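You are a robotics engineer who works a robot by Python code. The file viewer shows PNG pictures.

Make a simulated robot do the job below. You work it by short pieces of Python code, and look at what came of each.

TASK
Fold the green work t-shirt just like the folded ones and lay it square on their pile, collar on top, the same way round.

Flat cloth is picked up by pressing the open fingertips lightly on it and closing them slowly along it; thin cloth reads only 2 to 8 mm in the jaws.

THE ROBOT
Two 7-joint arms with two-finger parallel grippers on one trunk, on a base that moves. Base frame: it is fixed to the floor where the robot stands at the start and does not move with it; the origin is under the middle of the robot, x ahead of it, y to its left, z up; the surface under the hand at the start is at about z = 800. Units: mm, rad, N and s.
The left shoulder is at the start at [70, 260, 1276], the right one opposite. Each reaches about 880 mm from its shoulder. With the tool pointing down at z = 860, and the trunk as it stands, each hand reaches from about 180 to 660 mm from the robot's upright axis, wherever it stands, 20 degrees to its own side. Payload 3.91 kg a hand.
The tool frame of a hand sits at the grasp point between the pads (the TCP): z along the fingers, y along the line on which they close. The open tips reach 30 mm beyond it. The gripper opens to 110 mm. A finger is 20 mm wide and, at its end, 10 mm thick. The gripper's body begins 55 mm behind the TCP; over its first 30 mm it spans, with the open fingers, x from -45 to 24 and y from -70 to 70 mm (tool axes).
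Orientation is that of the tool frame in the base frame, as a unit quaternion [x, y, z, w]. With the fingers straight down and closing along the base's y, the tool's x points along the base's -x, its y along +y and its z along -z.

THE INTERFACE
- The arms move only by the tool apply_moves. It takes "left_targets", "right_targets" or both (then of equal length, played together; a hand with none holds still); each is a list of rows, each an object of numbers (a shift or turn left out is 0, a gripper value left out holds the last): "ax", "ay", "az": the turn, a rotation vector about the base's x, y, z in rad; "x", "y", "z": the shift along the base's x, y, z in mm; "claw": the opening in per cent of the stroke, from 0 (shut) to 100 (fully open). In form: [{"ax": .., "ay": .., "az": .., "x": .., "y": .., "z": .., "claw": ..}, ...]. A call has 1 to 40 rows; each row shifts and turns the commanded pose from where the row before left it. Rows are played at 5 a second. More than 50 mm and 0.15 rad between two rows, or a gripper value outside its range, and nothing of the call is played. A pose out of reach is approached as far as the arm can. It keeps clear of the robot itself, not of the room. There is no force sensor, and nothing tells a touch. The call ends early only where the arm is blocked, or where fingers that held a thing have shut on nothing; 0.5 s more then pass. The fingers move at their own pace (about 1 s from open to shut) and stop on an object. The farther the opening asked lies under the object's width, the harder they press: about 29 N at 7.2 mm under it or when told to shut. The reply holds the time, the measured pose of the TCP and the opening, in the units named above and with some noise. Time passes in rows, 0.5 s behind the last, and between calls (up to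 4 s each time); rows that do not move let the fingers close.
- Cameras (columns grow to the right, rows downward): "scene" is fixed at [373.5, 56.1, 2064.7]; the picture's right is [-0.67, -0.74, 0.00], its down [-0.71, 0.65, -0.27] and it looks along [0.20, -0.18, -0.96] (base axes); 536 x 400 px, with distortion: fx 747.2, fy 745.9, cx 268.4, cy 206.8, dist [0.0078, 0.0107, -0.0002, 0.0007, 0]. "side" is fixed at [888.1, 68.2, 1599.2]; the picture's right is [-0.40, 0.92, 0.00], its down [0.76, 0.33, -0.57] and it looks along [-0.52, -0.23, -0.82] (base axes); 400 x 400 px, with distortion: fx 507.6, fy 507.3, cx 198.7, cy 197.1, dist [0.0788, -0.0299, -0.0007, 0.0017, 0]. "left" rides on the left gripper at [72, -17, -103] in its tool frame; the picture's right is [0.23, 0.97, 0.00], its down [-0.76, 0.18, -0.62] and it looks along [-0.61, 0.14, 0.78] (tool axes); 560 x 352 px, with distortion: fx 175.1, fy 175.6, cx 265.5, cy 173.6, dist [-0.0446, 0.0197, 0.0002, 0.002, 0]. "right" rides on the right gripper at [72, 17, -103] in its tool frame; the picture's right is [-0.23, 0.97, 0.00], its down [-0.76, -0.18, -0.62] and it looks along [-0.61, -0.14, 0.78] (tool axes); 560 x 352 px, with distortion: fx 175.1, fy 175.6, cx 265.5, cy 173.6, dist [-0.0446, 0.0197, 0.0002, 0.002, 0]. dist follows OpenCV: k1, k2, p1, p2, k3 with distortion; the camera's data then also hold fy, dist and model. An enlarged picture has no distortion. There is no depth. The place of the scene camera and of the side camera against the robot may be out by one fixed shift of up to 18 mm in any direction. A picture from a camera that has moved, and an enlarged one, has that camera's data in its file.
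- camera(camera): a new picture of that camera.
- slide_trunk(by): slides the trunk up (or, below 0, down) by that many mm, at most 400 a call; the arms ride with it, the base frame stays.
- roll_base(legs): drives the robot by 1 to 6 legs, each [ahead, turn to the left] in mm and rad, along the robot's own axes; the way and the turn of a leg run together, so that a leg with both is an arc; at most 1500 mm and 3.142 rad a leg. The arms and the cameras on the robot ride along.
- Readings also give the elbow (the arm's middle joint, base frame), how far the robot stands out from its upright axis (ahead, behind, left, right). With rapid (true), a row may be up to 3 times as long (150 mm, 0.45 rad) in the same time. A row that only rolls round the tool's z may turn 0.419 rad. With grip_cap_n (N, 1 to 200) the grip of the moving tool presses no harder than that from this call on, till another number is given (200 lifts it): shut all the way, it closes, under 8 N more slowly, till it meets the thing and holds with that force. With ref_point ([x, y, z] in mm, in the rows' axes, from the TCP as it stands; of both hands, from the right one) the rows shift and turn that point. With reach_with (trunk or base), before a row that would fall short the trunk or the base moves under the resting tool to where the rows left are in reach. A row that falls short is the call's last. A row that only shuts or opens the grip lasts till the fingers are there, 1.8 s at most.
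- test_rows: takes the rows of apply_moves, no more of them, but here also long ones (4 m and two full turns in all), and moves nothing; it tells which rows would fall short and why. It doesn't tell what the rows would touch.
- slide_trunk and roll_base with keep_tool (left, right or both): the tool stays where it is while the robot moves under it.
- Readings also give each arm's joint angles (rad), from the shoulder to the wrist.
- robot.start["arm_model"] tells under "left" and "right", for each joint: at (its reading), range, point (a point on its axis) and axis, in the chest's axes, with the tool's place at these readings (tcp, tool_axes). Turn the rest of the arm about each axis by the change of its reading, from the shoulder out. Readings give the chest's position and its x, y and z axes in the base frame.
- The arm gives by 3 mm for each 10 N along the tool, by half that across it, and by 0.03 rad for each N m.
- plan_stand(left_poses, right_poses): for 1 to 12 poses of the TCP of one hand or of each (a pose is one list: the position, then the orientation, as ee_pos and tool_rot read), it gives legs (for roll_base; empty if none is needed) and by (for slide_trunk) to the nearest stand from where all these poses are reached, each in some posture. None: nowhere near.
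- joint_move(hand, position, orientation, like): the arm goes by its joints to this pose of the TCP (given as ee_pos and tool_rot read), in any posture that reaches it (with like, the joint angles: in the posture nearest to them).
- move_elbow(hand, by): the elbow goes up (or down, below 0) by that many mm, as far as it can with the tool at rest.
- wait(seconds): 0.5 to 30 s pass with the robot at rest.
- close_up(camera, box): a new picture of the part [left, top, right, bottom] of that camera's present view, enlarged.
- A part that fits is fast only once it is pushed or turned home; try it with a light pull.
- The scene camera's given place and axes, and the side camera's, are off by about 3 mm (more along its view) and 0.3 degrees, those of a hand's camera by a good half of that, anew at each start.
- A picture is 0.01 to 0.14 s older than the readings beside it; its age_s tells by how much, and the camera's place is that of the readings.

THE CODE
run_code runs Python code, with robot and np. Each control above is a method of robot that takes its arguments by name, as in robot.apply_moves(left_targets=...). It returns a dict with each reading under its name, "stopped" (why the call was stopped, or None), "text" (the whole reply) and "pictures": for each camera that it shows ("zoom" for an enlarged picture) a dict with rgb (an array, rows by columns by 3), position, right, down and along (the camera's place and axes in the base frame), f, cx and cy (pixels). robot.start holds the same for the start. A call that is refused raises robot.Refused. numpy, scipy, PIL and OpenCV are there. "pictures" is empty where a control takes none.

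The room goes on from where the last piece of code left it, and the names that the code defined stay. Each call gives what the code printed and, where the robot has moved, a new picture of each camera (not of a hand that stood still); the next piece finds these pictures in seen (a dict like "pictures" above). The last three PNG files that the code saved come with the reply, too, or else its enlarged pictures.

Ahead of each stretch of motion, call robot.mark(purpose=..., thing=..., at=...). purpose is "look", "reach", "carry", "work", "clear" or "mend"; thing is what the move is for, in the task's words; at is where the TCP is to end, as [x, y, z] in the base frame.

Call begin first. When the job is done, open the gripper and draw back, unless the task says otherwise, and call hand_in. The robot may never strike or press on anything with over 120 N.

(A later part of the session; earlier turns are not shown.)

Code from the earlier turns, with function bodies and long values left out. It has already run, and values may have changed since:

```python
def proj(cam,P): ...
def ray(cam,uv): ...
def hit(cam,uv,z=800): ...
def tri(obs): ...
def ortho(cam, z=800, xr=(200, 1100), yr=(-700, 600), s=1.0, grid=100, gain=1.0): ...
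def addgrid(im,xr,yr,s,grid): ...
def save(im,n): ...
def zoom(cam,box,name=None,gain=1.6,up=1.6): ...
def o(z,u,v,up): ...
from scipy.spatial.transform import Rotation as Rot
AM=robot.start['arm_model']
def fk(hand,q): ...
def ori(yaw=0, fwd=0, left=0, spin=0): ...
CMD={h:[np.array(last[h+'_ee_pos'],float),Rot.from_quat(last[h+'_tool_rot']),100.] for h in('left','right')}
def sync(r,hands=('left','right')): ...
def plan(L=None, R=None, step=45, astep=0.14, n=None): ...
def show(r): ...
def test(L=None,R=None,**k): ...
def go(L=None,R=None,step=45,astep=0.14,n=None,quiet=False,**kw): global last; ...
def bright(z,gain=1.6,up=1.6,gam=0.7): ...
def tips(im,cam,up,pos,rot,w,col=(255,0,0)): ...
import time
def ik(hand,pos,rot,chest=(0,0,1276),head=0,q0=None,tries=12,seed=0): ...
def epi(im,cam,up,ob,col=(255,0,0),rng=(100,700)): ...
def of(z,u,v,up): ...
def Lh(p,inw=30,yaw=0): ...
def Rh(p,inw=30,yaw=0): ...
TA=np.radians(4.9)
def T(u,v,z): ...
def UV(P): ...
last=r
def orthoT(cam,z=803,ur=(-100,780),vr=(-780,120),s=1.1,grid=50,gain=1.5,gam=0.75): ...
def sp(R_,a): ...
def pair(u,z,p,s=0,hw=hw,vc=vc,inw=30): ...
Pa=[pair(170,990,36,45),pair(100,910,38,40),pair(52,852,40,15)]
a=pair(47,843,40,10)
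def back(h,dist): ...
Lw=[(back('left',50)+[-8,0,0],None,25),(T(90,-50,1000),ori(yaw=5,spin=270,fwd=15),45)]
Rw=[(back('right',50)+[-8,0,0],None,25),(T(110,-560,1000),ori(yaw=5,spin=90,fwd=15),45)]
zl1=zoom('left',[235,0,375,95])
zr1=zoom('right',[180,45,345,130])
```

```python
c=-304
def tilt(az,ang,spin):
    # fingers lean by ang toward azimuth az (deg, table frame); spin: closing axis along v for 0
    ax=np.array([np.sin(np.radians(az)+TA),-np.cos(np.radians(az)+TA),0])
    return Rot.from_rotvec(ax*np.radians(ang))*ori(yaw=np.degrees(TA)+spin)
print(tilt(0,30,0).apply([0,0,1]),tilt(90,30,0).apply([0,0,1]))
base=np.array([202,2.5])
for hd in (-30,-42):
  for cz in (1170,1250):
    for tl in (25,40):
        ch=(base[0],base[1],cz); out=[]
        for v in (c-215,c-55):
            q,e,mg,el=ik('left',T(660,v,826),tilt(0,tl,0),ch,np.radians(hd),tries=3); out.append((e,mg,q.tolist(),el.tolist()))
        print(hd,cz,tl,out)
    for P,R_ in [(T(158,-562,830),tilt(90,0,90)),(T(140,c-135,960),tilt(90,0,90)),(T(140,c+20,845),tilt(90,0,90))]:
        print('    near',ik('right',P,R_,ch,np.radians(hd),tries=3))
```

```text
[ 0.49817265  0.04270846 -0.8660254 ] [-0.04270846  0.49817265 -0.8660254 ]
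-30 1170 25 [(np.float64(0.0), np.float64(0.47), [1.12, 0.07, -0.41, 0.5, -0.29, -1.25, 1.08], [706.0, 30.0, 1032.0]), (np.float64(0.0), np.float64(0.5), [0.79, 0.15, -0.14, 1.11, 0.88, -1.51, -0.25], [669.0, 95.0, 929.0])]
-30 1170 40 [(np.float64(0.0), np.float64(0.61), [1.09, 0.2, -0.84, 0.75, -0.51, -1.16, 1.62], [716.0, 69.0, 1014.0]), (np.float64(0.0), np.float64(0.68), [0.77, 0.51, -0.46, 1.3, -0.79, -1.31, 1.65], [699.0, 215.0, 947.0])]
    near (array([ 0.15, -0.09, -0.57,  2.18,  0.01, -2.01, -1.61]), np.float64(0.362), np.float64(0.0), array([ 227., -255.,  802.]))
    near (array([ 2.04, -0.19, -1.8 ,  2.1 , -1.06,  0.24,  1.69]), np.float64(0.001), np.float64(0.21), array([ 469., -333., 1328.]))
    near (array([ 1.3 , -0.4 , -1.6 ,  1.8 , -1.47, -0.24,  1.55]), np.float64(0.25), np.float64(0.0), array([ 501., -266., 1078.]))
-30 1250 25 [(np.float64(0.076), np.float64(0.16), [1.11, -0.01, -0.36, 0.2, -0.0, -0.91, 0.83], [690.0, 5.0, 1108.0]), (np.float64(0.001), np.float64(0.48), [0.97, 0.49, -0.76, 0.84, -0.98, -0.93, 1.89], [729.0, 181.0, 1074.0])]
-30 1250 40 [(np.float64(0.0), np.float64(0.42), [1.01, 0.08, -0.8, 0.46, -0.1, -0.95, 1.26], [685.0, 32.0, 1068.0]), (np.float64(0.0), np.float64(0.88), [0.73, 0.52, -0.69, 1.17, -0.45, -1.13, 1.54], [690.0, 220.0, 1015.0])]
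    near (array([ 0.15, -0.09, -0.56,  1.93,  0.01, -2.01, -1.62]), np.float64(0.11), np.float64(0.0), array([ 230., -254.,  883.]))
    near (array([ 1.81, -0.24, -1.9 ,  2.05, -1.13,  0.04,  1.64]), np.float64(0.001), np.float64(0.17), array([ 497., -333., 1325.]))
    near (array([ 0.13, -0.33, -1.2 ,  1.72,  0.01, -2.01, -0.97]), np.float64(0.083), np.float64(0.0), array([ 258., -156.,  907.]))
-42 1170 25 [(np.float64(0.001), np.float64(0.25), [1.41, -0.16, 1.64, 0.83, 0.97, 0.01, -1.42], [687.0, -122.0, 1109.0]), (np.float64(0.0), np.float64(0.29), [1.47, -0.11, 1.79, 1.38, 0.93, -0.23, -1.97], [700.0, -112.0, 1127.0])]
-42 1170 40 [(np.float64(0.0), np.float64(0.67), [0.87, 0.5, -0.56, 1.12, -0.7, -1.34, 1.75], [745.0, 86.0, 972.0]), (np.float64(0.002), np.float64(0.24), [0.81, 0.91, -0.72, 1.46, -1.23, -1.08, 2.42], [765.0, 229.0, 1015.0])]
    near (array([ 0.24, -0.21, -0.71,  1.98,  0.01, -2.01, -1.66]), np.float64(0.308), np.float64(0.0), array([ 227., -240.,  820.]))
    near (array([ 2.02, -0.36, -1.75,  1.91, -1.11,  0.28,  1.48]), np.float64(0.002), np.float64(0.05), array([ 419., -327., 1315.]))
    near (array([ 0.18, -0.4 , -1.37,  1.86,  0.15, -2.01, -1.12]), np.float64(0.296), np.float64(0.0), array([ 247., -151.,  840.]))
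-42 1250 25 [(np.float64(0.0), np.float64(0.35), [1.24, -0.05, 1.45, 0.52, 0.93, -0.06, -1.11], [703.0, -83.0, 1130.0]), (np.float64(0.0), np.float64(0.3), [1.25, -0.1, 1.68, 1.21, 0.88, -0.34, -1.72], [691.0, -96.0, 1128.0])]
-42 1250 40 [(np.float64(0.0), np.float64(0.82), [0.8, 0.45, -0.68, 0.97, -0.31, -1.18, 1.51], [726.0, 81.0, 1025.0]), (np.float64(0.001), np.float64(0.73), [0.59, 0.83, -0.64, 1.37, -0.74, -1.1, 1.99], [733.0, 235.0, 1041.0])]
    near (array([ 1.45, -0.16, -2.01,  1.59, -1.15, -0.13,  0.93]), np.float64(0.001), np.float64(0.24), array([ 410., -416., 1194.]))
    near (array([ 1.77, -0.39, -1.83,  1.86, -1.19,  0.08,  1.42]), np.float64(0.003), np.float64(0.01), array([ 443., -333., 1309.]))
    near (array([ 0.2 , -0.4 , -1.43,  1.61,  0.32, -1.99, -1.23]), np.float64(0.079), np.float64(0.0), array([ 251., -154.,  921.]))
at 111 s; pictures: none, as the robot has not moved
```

```python
def rodr(a,t):
    K=np.array([[0,-a[2],a[1]],[a[2],0,-a[0]],[-a[1],a[0],0]]); return np.eye(3)+np.sin(t)*K+(1-np.cos(t))*K@K
MD={h:dict(p=np.array(AM[h]['point']),a=np.array(AM[h]['axis'])/np.linalg.norm(AM[h]['axis'],axis=1)[:,None],at=np.array(AM[h]['at']),tcp=np.array(AM[h]['tcp']),R=np.array(AM[h]['tool_axes']).T,lo=np.array(AM[h]['range'])[:,0],hi=np.array(AM[h]['range'])[:,1]) for h in('left','right')}
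def fkj(h,q):
    m=MD[h];R=np.eye(3);t=np.zeros(3);P=np.zeros((7,3));A=np.zeros((7,3))
    for i in range(7):
        P[i]=R@m['p'][i]+t;A[i]=R@m['a'][i];Ri=rodr(m['a'][i],q[i]-m['at'][i]);t=R@(m['p'][i]-Ri@m['p'][i])+t;R=R@Ri
    x=R@m['tcp']+t
    return x,R@m['R'],P,np.vstack([np.cross(A,x-P).T/300,A.T])
def ik2(h,pos,rot,st,q0=None,tries=8,zmin=930,seed=0):
    m=MD[h];lo,hi=m['lo'],m['hi'];ch=np.array([st[0],st[1],st[3]]);Rb=Rot.from_euler('z',st[2],degrees=True)
    p=Rb.inv().apply(np.array(pos)-ch);Rt=(Rb.inv()*rot).as_matrix();mid=(lo+hi)/2;hw_=(hi-lo)/2;rng=np.random.default_rng(seed);best=None
    sg=1 if h=='left' else -1
    for t in range(tries):
        q=np.array(q0,float) if (q0 is not None and t==0) else np.array([1.3,.6,-1.7,1.5,-.4,0,0])+rng.uniform(-1,1,7)*np.array([.9,.6,.7,.7,.8,.9,2.5])
        for it in range(70):
            x,R,P,J=fkj(h,q); E=Rt@R.T
            e=np.r_[(p-x)/300,Rot.from_matrix(E).as_rotvec()]
            Jp=J.T@np.linalg.inv(J@J.T+2e-3*np.eye(6))
            g=-0.25*((q-mid)/hw_)**5/hw_*(it<55)
            dq=Jp@e+(np.eye(7)-np.linalg.pinv(J)@J)@g*2
            q=np.clip(q+dq*min(1,0.5/np.abs(dq).max()),lo,hi)
        er=np.linalg.norm(e); mg=np.min(np.minimum(q-lo,hi-q)); el=Rb.apply(P[3])+ch
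        sc=mg if (er<0.01 and el[2]>zmin) else -er-0.01
        if best is None or sc>best[0]: best=(sc,q,el)
    return best
t0=time.time()
for st in [(202,2,0,1130),(202,2,-20,1200),(202,2,-30,1230),(202,2,-40,1250)]:
    print(st)
    for tl in (30,45):
        print('  far L',tl,[round(ik2('left',T(660,v,826),tilt(0,tl,0),st,tries=4)[0],2) for v in (c-215,c-55)])
    for th in (20,40):
        print('  near R',th,[round(ik2('right',P,tilt(90,th,90),st,tries=4)[0],2) for P in (T(158,-562,826),T(140,c-135,950),T(140,c+20,845))])
for st in [(202,2,0,1130),(202,2,15,1180),(202,2,30,1230)]:
    print(st)
    for tl in (30,45):
        print('  far R',tl,[round(ik2('right',T(660,v,826),tilt(0,tl,0),st,tries=4)[0],2) for v in (c-215,c-55)])
    for th in (30,50):
        print('  near L',th,[round(ik2('left',P,tilt(-90,th,90),st,tries=4)[0],2) for P in (T(158,-562,826),T(140,c-135,950),T(140,c+20,845))])
print(time.time()-t0)
```

```text
(202, 2, 0, 1130)
  far L 30 [np.float64(-0.61), np.float64(-0.09)]
  far L 45 [np.float64(-0.52), np.float64(0.15)]
  near R 20 [np.float64(0.03), np.float64(-0.24), np.float64(0.18)]
  near R 40 [np.float64(0.16), np.float64(-0.26), np.float64(0.11)]
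(202, 2, -20, 1200)
  far L 30 [np.float64(-0.12), np.float64(0.56)]
  far L 45 [np.float64(-0.08), np.float64(0.78)]
  near R 20 [np.float64(0.47), np.float64(0.22), np.float64(0.17)]
  near R 40 [np.float64(0.58), np.float64(0.24), np.float64(0.45)]
(202, 2, -30, 1230)
  far L 30 [np.float64(0.31), np.float64(0.48)]
  far L 45 [np.float64(0.57), np.float64(0.9)]
  near R 20 [np.float64(0.48), np.float64(0.41), np.float64(0.06)]
  near R 40 [np.float64(0.57), np.float64(0.44), np.float64(0.31)]
(202, 2, -40, 1250)
  far L 30 [np.float64(0.64), np.float64(0.43)]
  far L 45 [np.float64(0.86), np.float64(0.88)]
  near R 20 [np.float64(0.46), np.float64(0.27), np.float64(-0.12)]
  near R 40 [np.float64(0.54), np.float64(0.47), np.float64(0.16)]
(202, 2, 0, 1130)
  far R 30 [np.float64(-0.08), np.float64(-0.64)]
  far R 45 [np.float64(0.59), np.float64(0.22)]
  near L 30 [np.float64(0.06), np.float64(0.29), np.float64(-0.07)]
  near L 50 [np.float64(0.28), np.float64(0.15), np.float64(-0.07)]
(202, 2, 15, 1180)
  far R 30 [np.float64(0.51), np.float64(0.55)]
  far R 45 [np.float64(0.84), np.float64(0.7)]
  near L 30 [np.float64(-0.33), np.float64(0.1), np.float64(0.26)]
  near L 50 [np.float64(0.08), np.float64(0.31), np.float64(0.27)]
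(202, 2, 30, 1230)
  far R 30 [np.float64(0.6), np.float64(0.5)]
  far R 45 [np.float64(1.0), np.float64(0.94)]
  near L 30 [np.float64(-0.72), np.float64(-0.17), np.float64(0.37)]
  near L 50 [np.float64(-0.29), np.float64(0.14), np.float64(0.58)]
5.538912296295166
at 111 s; pictures: none, as the robot has not moved
```

```python
for p in [(555,170),(720,400),(372,290),(365,385),(215,297),(68,390),(550,410),(1060,462)]:
    print(p,UV(hit(*o(zr1,*p,2.2),806)))
print('left tip',[UV(hit(*o(zl1,500,108,2.2),zz)) for zz in (805,820)])
def tcp_for(u,v,R_,z=799.5):
    zt=R_.apply([0,0,1]); xt=R_.apply([1,0,0]); P=T(u,v,z+10*abs(xt[2])); return P-30*zt
def ok(L=None,R=None,**k):
    rows,cur=plan(L,R,**k); N=len(next(iter(rows.values())))
    if N>40: rows,cur=plan(L,R,step=200,astep=0.6)
    t=robot.test_rows(**{h+'_targets':rows[h] for h in rows})['text']
    if 'every row is in reach' not in t: print(N,t); return False
    return True
def emu(W,dh,dz):
    b=np.r_[last['robot x, y, heading'][:2],0]; Rz=Rot.from_euler('z',-dh,degrees=True)
    return [((Rz.apply(np.array(w[0])-b)+b-[0,0,dz]),Rz*w[1])+tuple(w[2:]) for w in W]
RF=tilt(0,36,180); RN=tilt(90,20,90)
Lw=[((560,280,1000),ori(yaw=20,fwd=35,spin=225),42)]+emu([(T(560,-500,930),RF,42)],-30,-170)
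Rw=[(T(120,-590,930),tilt(60,25,90),55),(T(160,-600,905),RN,62)]
print(Lw[-1][0],ok(L=Lw,R=Rw))
Lf=[(tcp_for(660,-520,RF),RF),(T(640,c-135,880),RF),(tcp_for(660,c-75,RF,815),RF)]
Rf=[(tcp_for(165,-566,RN),RN),(T(145,c-135,950),tilt(90,25,90)),(tcp_for(145,c+5,tilt(90,30,90),820),tilt(90,30,90))]
print(ok(L=Lw+[None]+emu(Lf,-30,-170),R=Rw+emu([Rw[-1]]+Rf,-30,-170)))
```

```text
(555, 170) [ 151.9 -573.8]
(720, 400) [ 124.9 -534.8]
(372, 290) [ 196.8 -554.5]
(365, 385) [ 205.1 -535.9]
(215, 297) [ 236.4 -553.3]
(68, 390) [ 289.8 -533. ]
(550, 410) [ 162.  -531.9]
(1060, 462) [  61.1 -525.6]
left tip [array([138.9,   3.5]), array([129.7,   5.8])]
[ 901.23629155  236.76446124 1100.        ] True
True
at 111 s; pictures: scene, side
```

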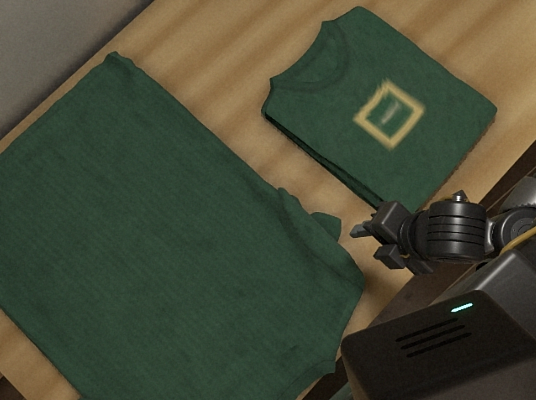

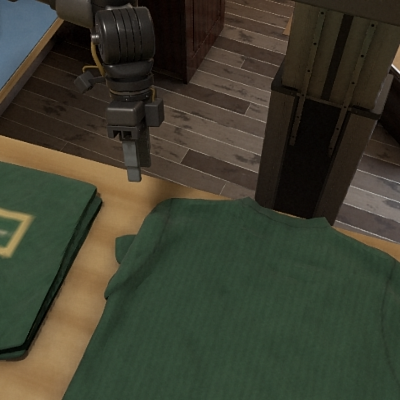

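```python
robot.mark(purpose='reach',thing='right sleeve tip and hem corner of the green t-shirt',at=list(T(165,-560,831).round()))
Rw=[(T(120,-585,935),tilt(60,25,90),55),(T(163,-590,905),RN,68)]
r=go(L=Lw,R=Rw,quiet=True)
r=robot.roll_base(legs=[[0,float(np.radians(-30))]],keep_tool='right'); last=r; show(r); sync(r)
if not r['stopped']:
    r=robot.slide_trunk(by=-165,keep_tool='right'); last=r; show(r); sync(r)
print(UV(r['left_ee_pos']),UV(r['right_ee_pos']))
```

```text
left [ 927.9 -136.6 1099.9] err [ 2.670e+01 -3.734e+02 -1.000e-01] aerr 0.517 w 45.2 q [0.848, 0.129, -0.309, 1.285, -1.087, -1.705, -1.29] elb [674.0, 78.0, 1173.0]
right [ 541.3 -266.6  903.4] err [ 4.5  1.3 -1.6] aerr 0.009 w 75.2 q [1.009, 0.316, -1.527, 1.478, -1.204, -0.201, 0.433] elb [366.0, -492.0, 1205.0]
t 122.8 stopped None base [203.2, 4.4, -0.512] chest z 1400.3
left [ 928.2 -136.4  935.6] err [   0.3    0.2 -164.3] aerr 0.003 w 45.2 q [0.848, 0.127, -0.305, 1.286, -1.082, -1.71, -1.297] elb [674.0, 78.0, 1008.0]
right [ 541.  -266.5  904. ] err [-0.3  0.1  0.6] aerr 0.000 w 75.2 q [1.253, 0.361, -1.372, 1.845, -1.47, -0.03, 0.831] elb [388.0, -524.0, 1127.0]
t 125.9 stopped None base [203.2, 4.4, -0.512] chest z 1234.9
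[ 564.2 -492.4] [ 167.3 -588.9]
at 126 s; pictures: scene, right, left, side
```

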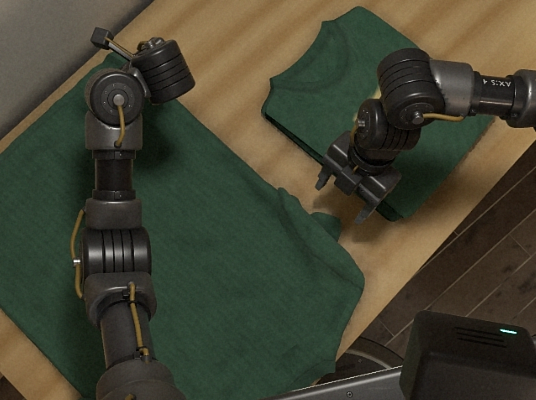

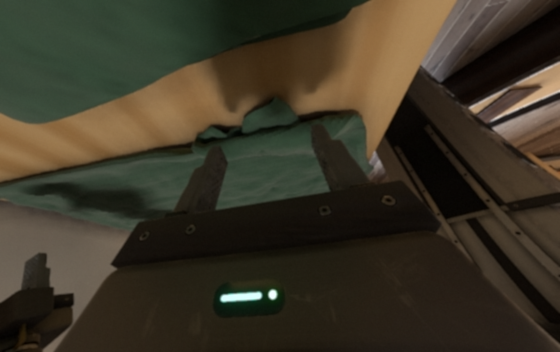

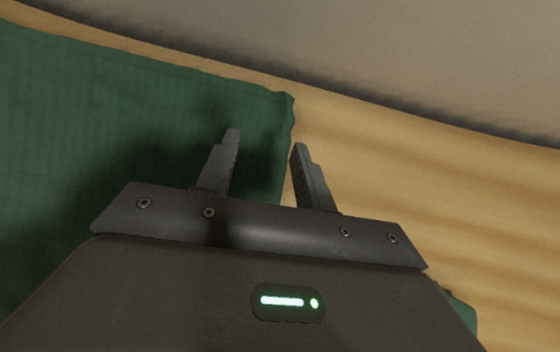

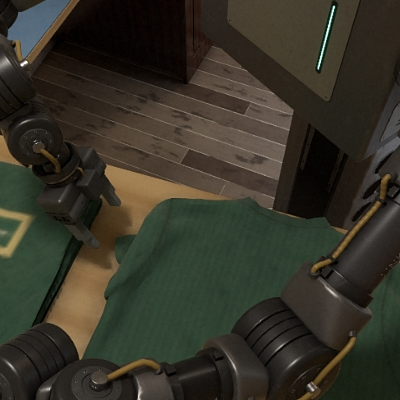

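```python
gF=tcp_for(660,-524,RF); gN=tcp_for(165,-556,RN)
za=zoom('left',[200,60,360,200]); im=bright(za,1.6,2.0); tips(im,za,2.0,gF,RF,45); save(im,'a.png')
zb=zoom('right',[180,70,350,190]); im=bright(zb,1.8,2.0); tips(im,zb,2.0,gN,RN,75); save(im,'b.png')
save(orthoT(seen['left'],ur=(400,760),vr=(-650,-50),s=2),'c.png')
```

```text
at 126 s; pictures: a.png, b.png, c.png
```

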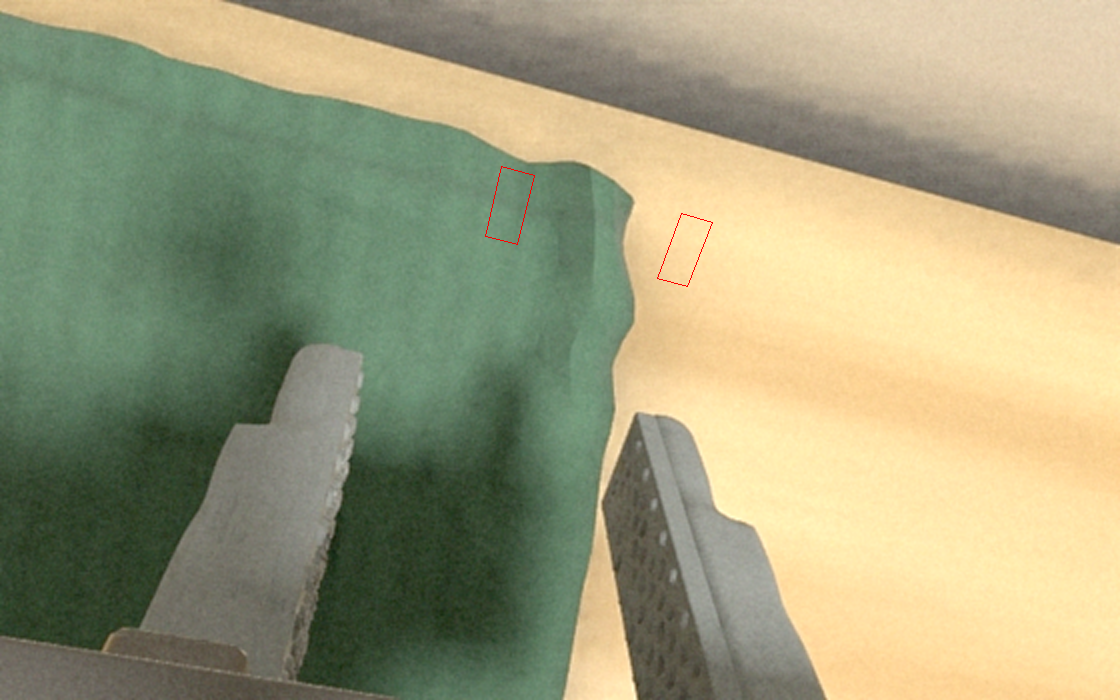

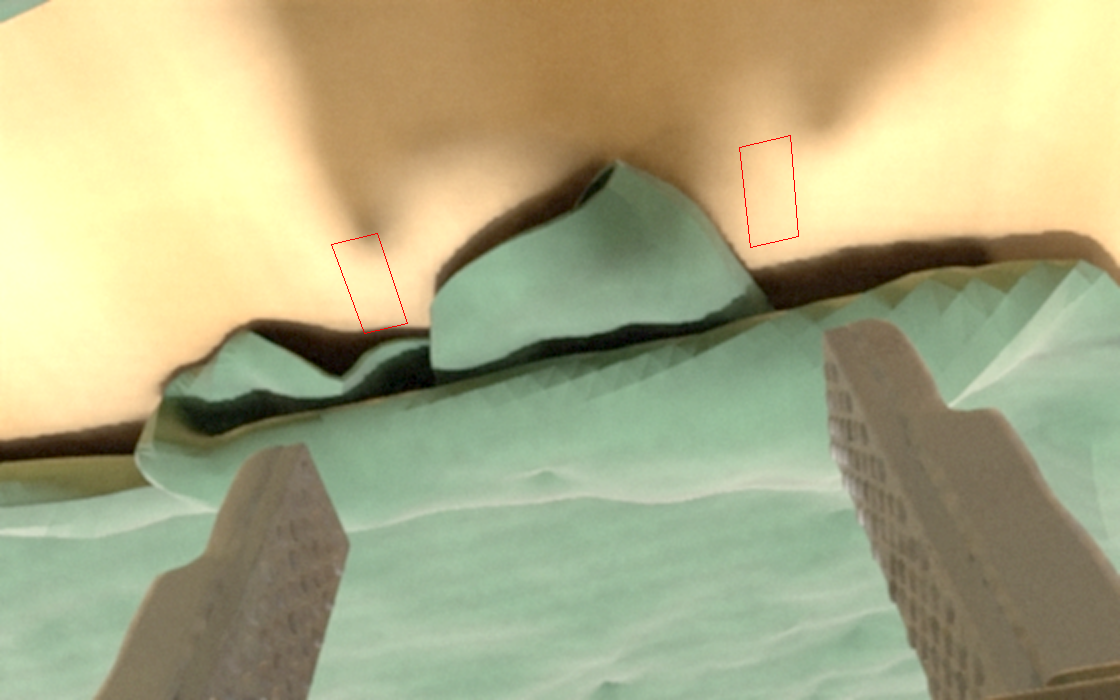

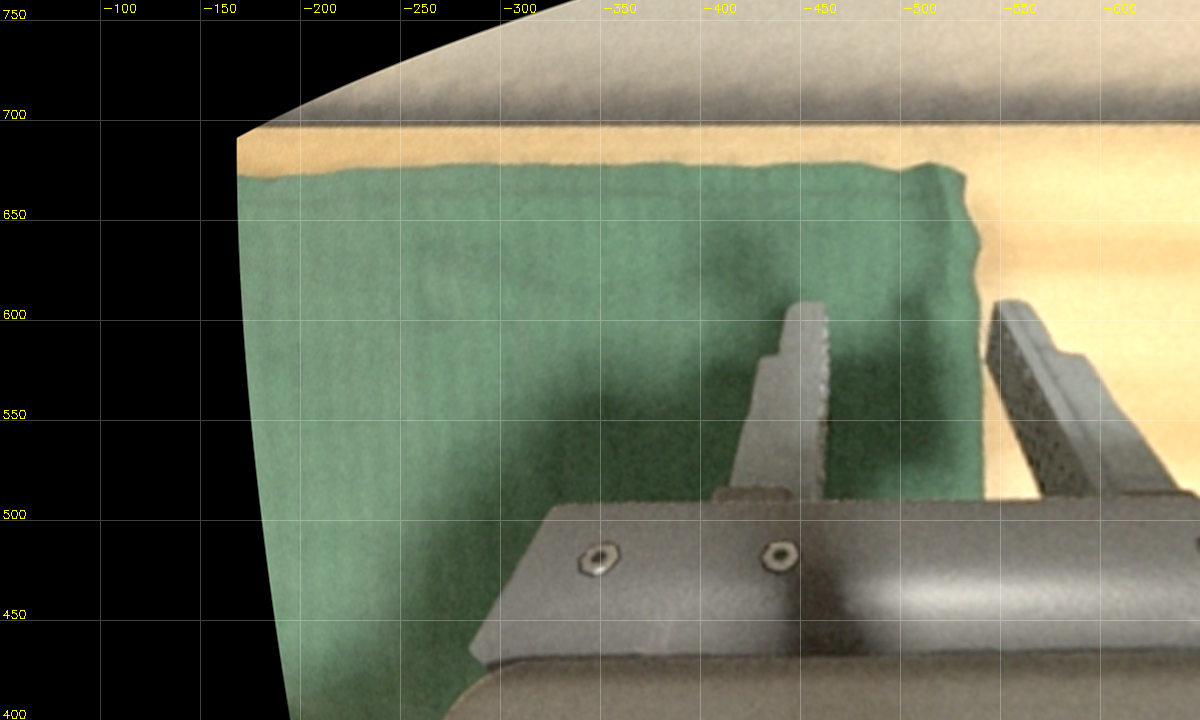

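```python
for h in CMD: CMD[h][2]=last[h+'_grip_width']/1.1
gF=tcp_for(654,-524,RF,800.5); gN=tcp_for(165,-556,RN,800)
up=np.array([0,0,1.])
Lw=[(gF+up*40+T(-10,0,0)-T(0,0,0),RF,41),(gF+up*12,),(gF,)]
Rw=[(gN-45*RN.apply([0,0,1]),RN,68),(gN-12*RN.apply([0,0,1]),),(gN,)]
if ok(L=Lw,R=Rw):
    r=go(L=Lw,R=Rw,step=[40,18,6])
    gF2=tcp_for(654,-524+19,RF,800.5)
    r=go(L=[(gF2,None,0),(None,None,0)],R=[(None,None,0),(None,None,0)],n=[7,2])
    za=zoom('left',[200,60,360,200]); save(bright(za,1.7,1.6),'a.png')
    zb=zoom('right',[180,70,350,200]); save(bright(zb,2.0,1.6),'b.png')
```

```text
left [1002.  -162.2  832.6] err [-0.8 -0.5  2. ] aerr 0.003 w 45.0 q [1.073, 0.143, -0.935, 0.609, -0.531, -1.038, -1.431] elb [703.0, 50.0, 1071.0]
right [ 536.5 -244.5  831.7] err [-0.3 -0.4  0.1] aerr 0.003 w 75.0 q [1.25, 0.325, -1.646, 1.772, -1.197, -0.094, 0.789] elb [396.0, -512.0, 1116.0]
t 127.8 stopped None base [203.2, 4.4, -0.512] chest z 1235.0
left [1000.3 -144.2  832.7] err [-0.9 -1.4  2.1] aerr 0.008 w 3.2 q [1.035, 0.211, -0.916, 0.738, -0.585, -1.075, -1.386] elb [709.0, 77.0, 1060.0]
right [ 536.2 -243.5  832. ] err [-0.6  0.6  0.4] aerr 0.005 w 4.8 q [1.248, 0.325, -1.644, 1.778, -1.197, -0.101, 0.792] elb [395.0, -512.0, 1116.0]
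t 129.7 stopped None base [203.2, 4.4, -0.512] chest z 1234.9
at 130 s; pictures: scene, right, left, side, a.png, b.png
```

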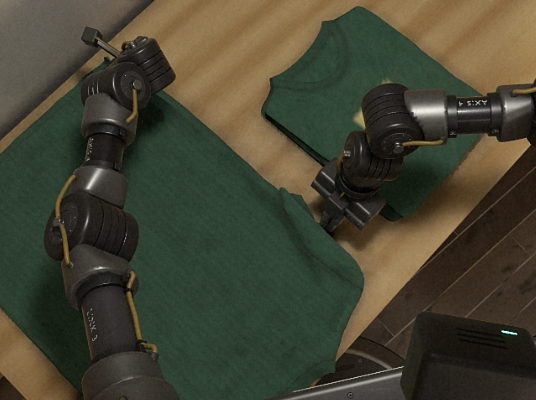

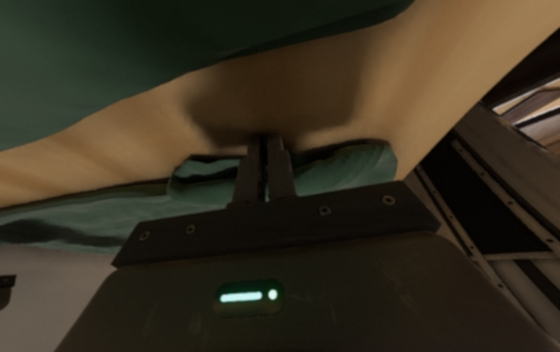

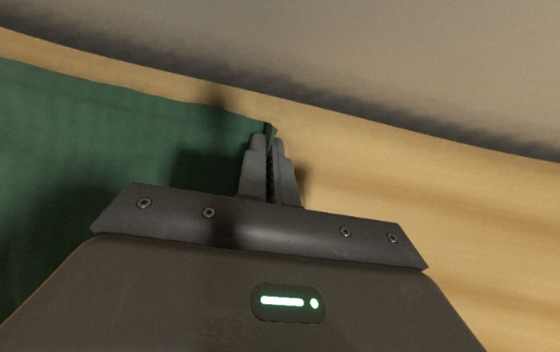

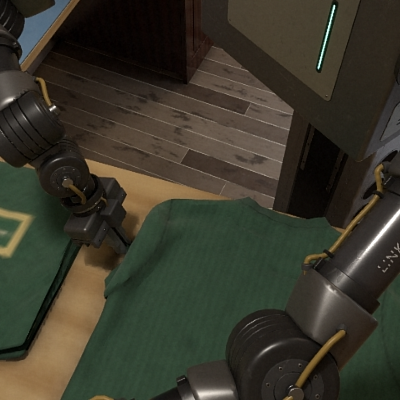

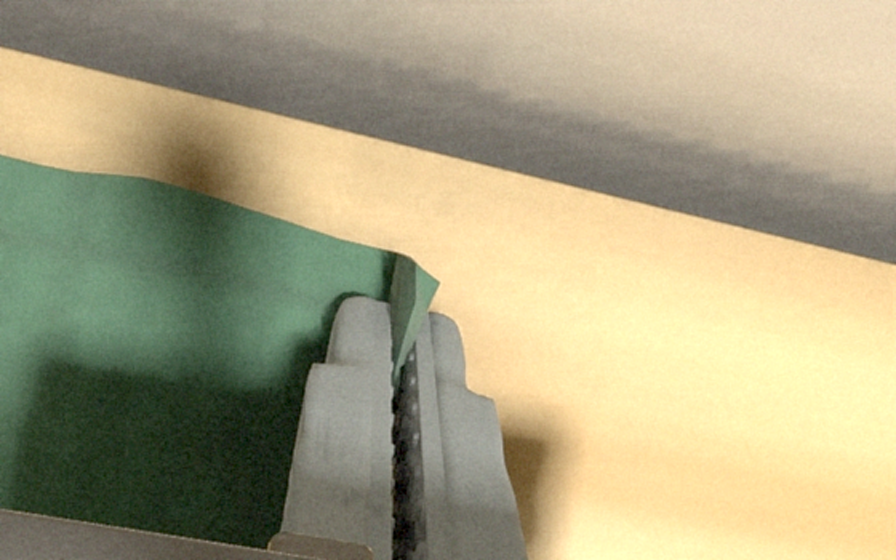

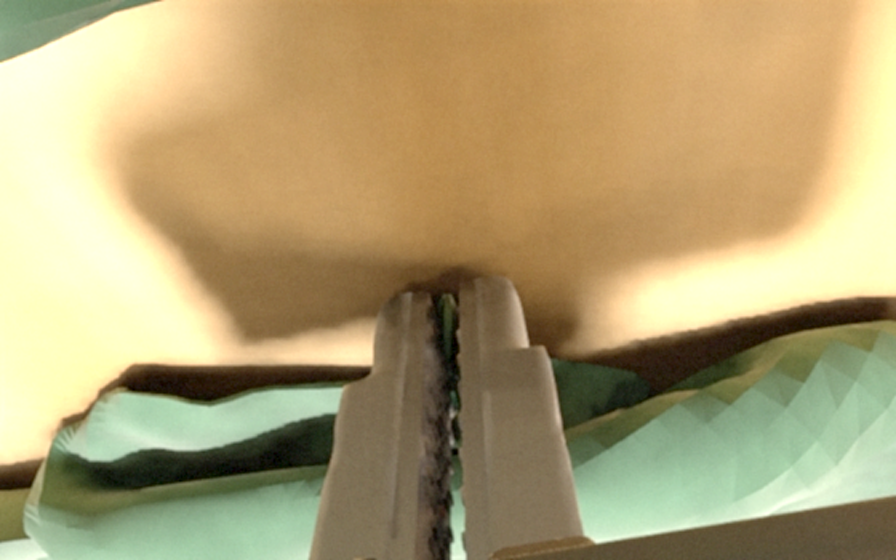

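```python
c=-305
robot.mark(purpose='work',thing='green t-shirt: fold the right side in',at=list(T(150,-300,850).round()))
RN2=tilt(90,22,90); RN3=tilt(90,25,90)
Lw=[(tcp_for(654,-505,RF,808),),(tcp_for(655,-496,RF,828),),(tcp_for(656,-465,RF,853),)]
Rw=[(tcp_for(155,-592,RN,835),),(tcp_for(148,-570,RN,890),),(tcp_for(146,-495,RN2,935),RN2)]
if ok(L=Lw,R=Rw):
    r=go(L=Lw,R=Rw,step=[16,22,25])
    zs=zoom('scene',[180,100,400,330]); save(bright(zs,1.7,2.0),'a.png')
    zd=zoom('side',[40,130,240,400]); save(bright(zd,1.8,2.0),'b.png')
```

```text
left [ 999.9 -102.9  882.5] err [ 0.1 -0.1 -0.6] aerr 0.003 w 3.2 q [0.997, 0.323, -0.707, 1.004, -0.866, -1.255, -1.283] elb [720.0, 124.0, 1052.0]
right [ 512.7 -185.4  966.7] err [-0.   0.5  0.1] aerr 0.002 w 4.8 q [1.548, 0.255, -1.599, 2.1, -1.19, 0.086, 1.258] elb [430.0, -502.0, 1221.0]
t 132.9 stopped None base [203.2, 4.4, -0.512] chest z 1230.3
at 133 s; pictures: scene, right, left, side, a.png, b.png
```

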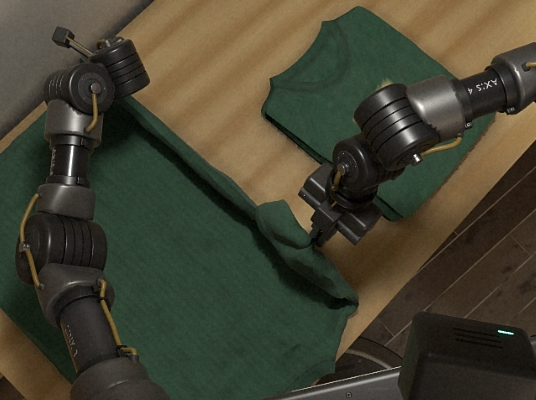

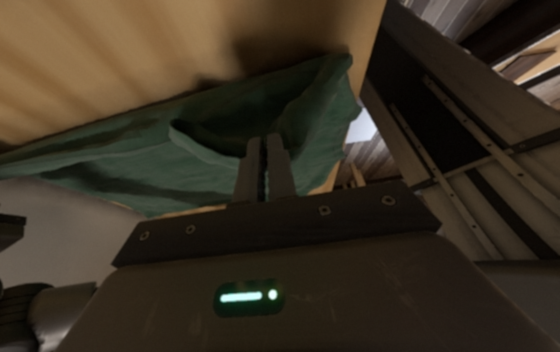

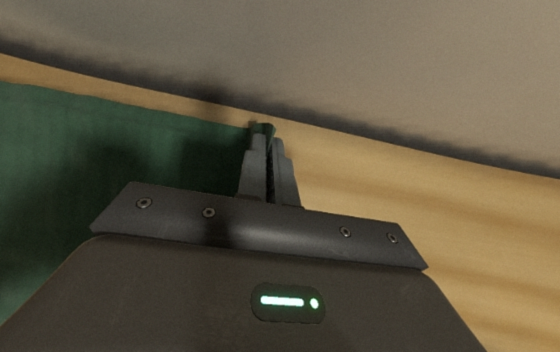

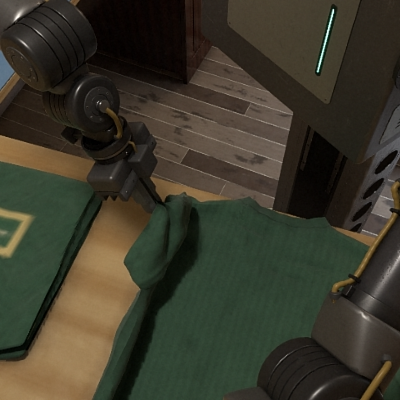

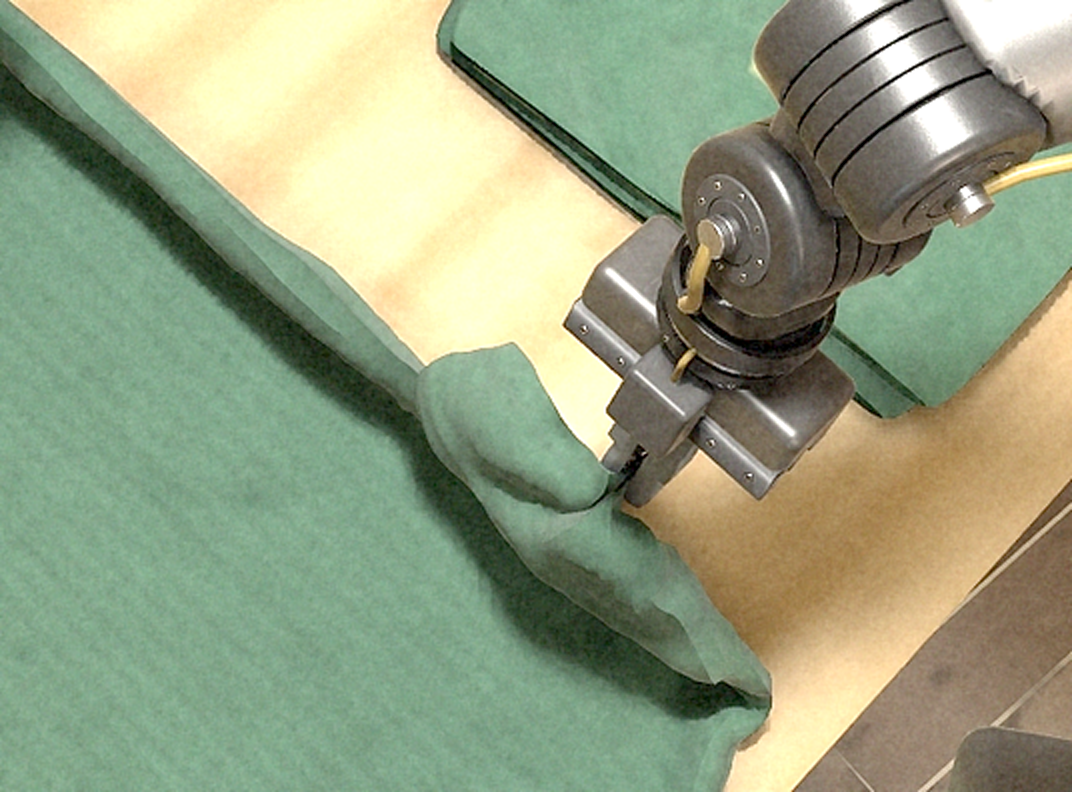

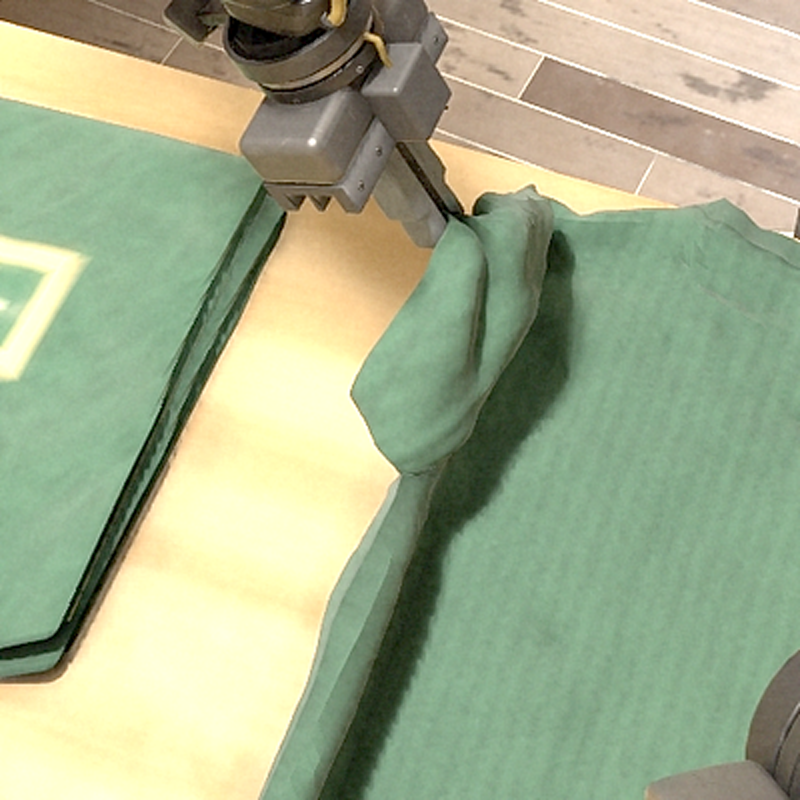

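```python
RN2=tilt(90,12,90); RN3=tilt(90,14,90)
Lw=[(tcp_for(656,-440,RF,864),),(tcp_for(656,-410,RF,853),)]
Rw=[(tcp_for(144,-430,RN2,952),RN2),(tcp_for(144,-345,RN3,900),RN3)]
if ok(L=Lw,R=Rw):
    r=go(L=Lw,R=Rw,step=[25,25])
    sc=robot.camera(camera='scene')['pictures']['scene']; save(orthoT(sc,z=810),'a.png')
    zd=zoom('side',[70,130,270,400]); save(bright(zd,1.8,2.0),'b.png')
    zb=zoom('right',[110,30,400,210]); save(bright(zb,1.8,2.0),'c.png')
```

```text
left [994.3 -48.5 882.4] err [-0.8 -0.5 -0.7] aerr 0.004 w 3.2 q [0.902, 0.421, -0.579, 1.169, -1.023, -1.295, -1.216] elb [715.0, 169.0, 1031.0]
right [496.2 -32.7 931.5] err [-1.4 -0.  -0. ] aerr 0.002 w 4.8 q [1.569, -0.255, -1.719, 1.972, -1.192, -0.072, 1.611] elb [509.9, -328.0, 1224.0]
t 134.9 stopped None base [203.2, 4.4, -0.512] chest z 1229.2
at 136 s; pictures: scene, right, left, side, a.png, b.png, c.png
```

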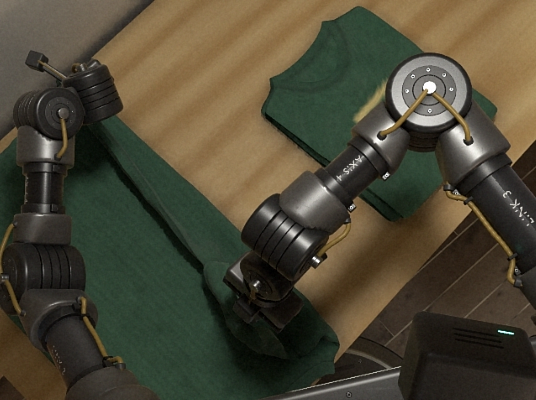

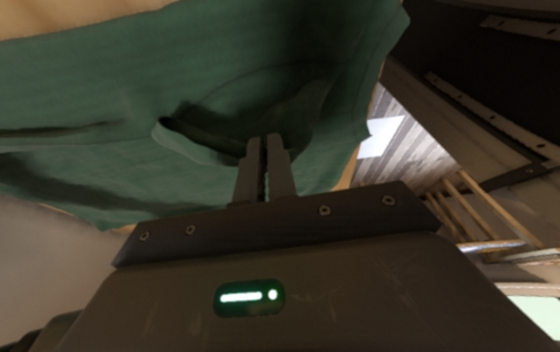

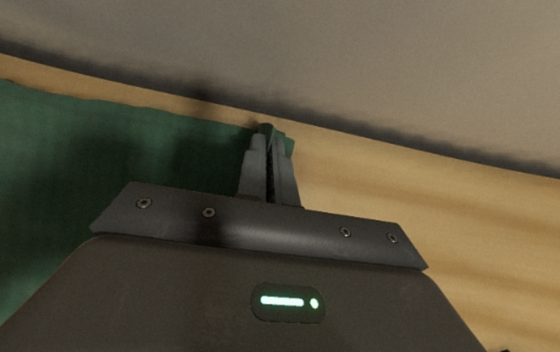

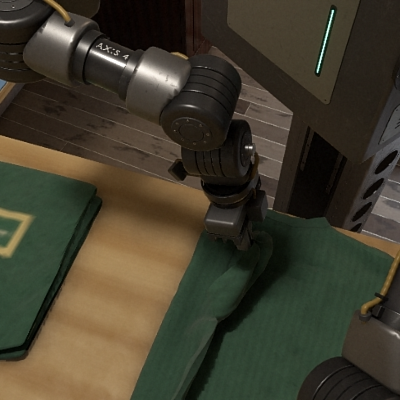

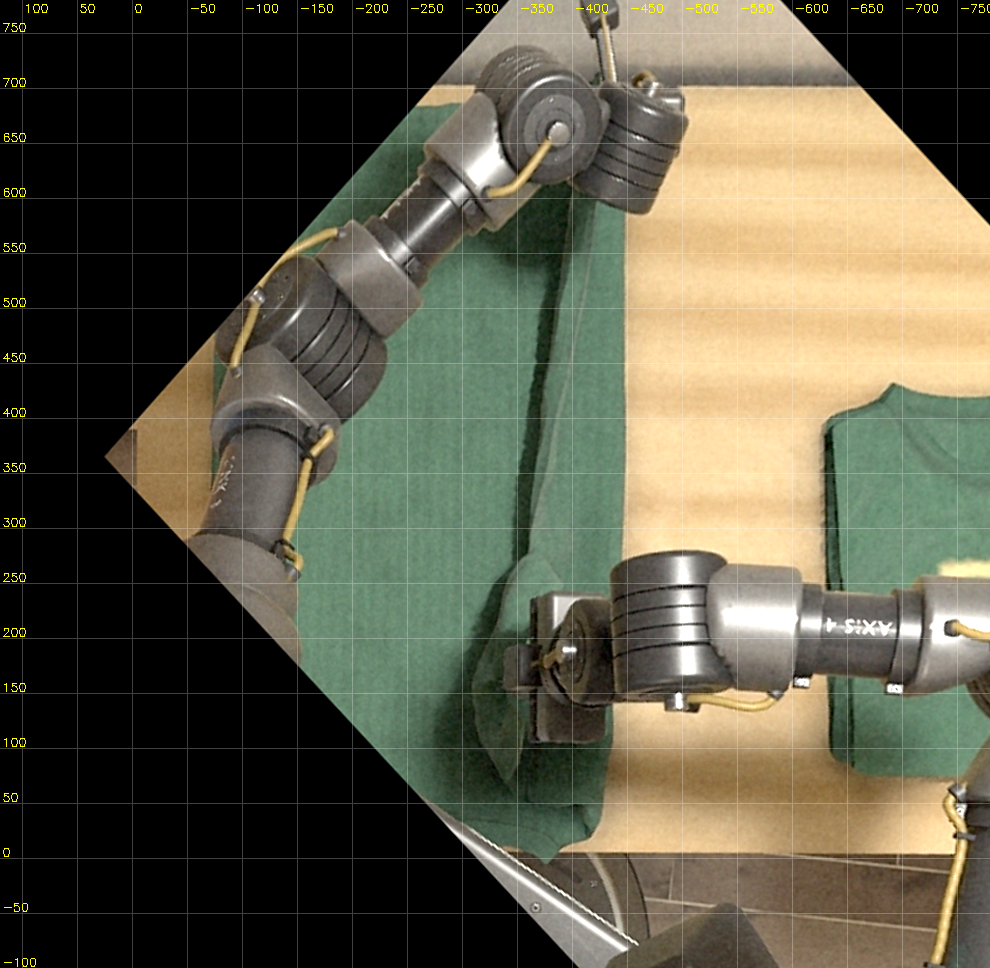

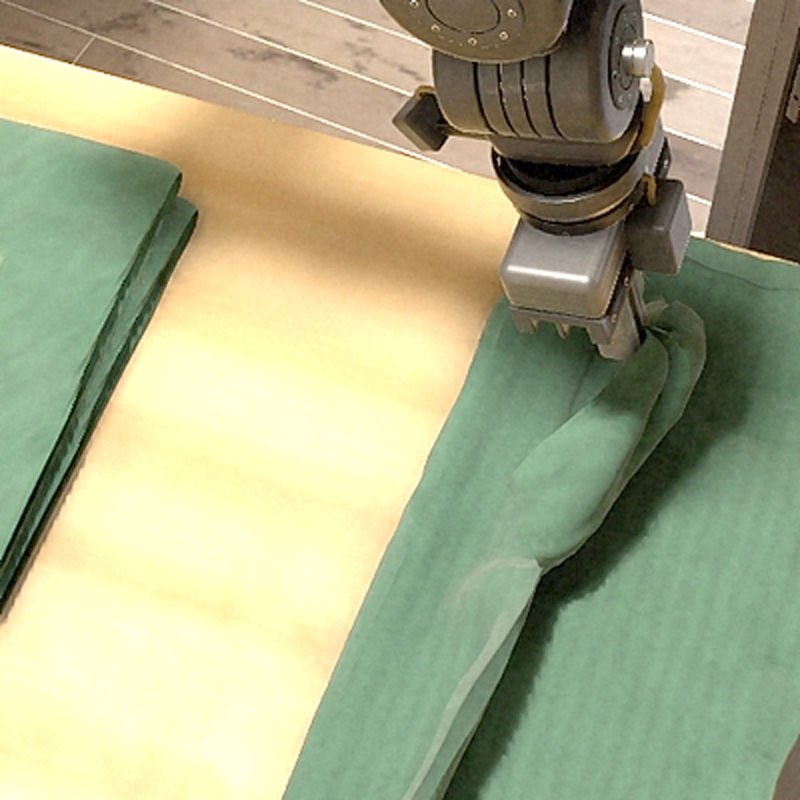

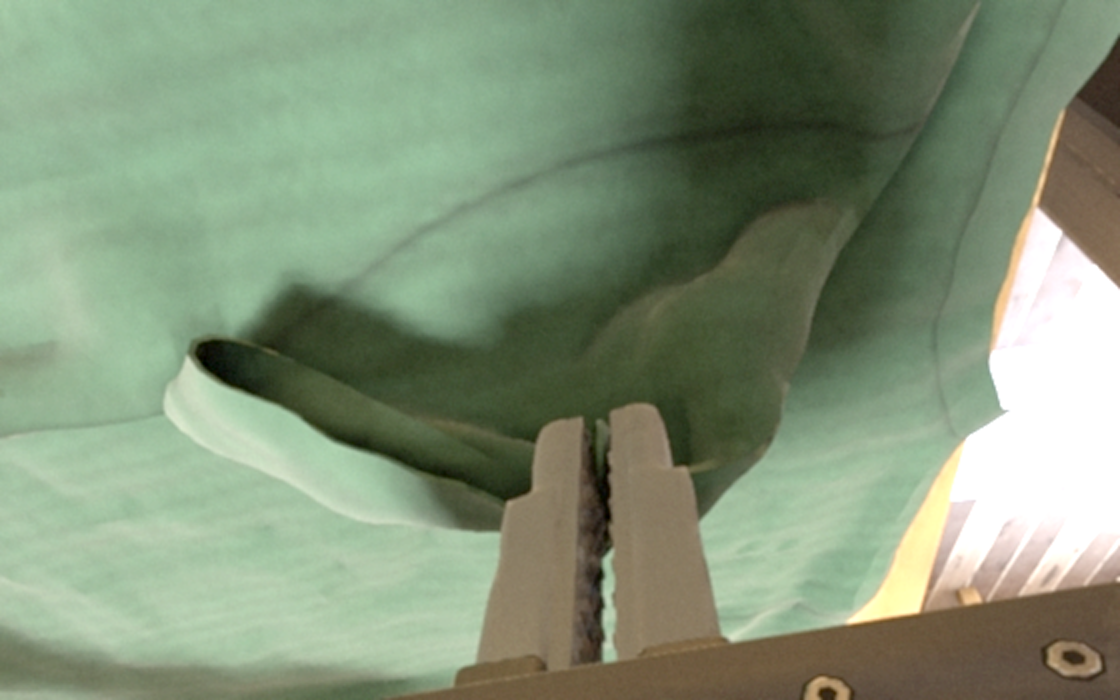

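```python
Lw=[(tcp_for(657,-393,RF,838),),(tcp_for(657,-383,RF,820),)]
Rw=[(tcp_for(140,-335,RN3,872),RN3),(tcp_for(139,-326,RN3,848),RN3)]
if ok(L=Lw,R=Rw):
    r=go(L=Lw,R=Rw,step=[16,14])
    sc=robot.camera(camera='scene')['pictures']['scene']; save(orthoT(sc,z=810),'a.png')
    sd=robot.camera(camera='side')['pictures']['side']; save(orthoT(sd,z=810,ur=(-50,450),vr=(-650,-50),s=1.6),'b.png')
    lc=robot.camera(camera='left')['pictures']['left']; save(orthoT(lc,z=810,ur=(560,720),vr=(-520,-220),s=3,grid=20),'c.png')
```

```text
left [994.  -22.3 849.2] err [ 0.3 -1.3 -0.9] aerr 0.004 w 3.2 q [0.853, 0.492, -0.682, 1.185, -0.897, -1.196, -1.243] elb [710.0, 199.0, 1028.0]
right [490.1 -14.  879.4] err [-0.9  0.2 -0.1] aerr 0.002 w 4.8 q [1.445, -0.307, -1.831, 1.881, -1.147, -0.182, 1.546] elb [510.0, -307.0, 1183.0]
t 137.5 stopped None base [203.2, 4.4, -0.512] chest z 1234.9
at 138 s; pictures: scene, right, left, side, a.png, b.png, c.png
```

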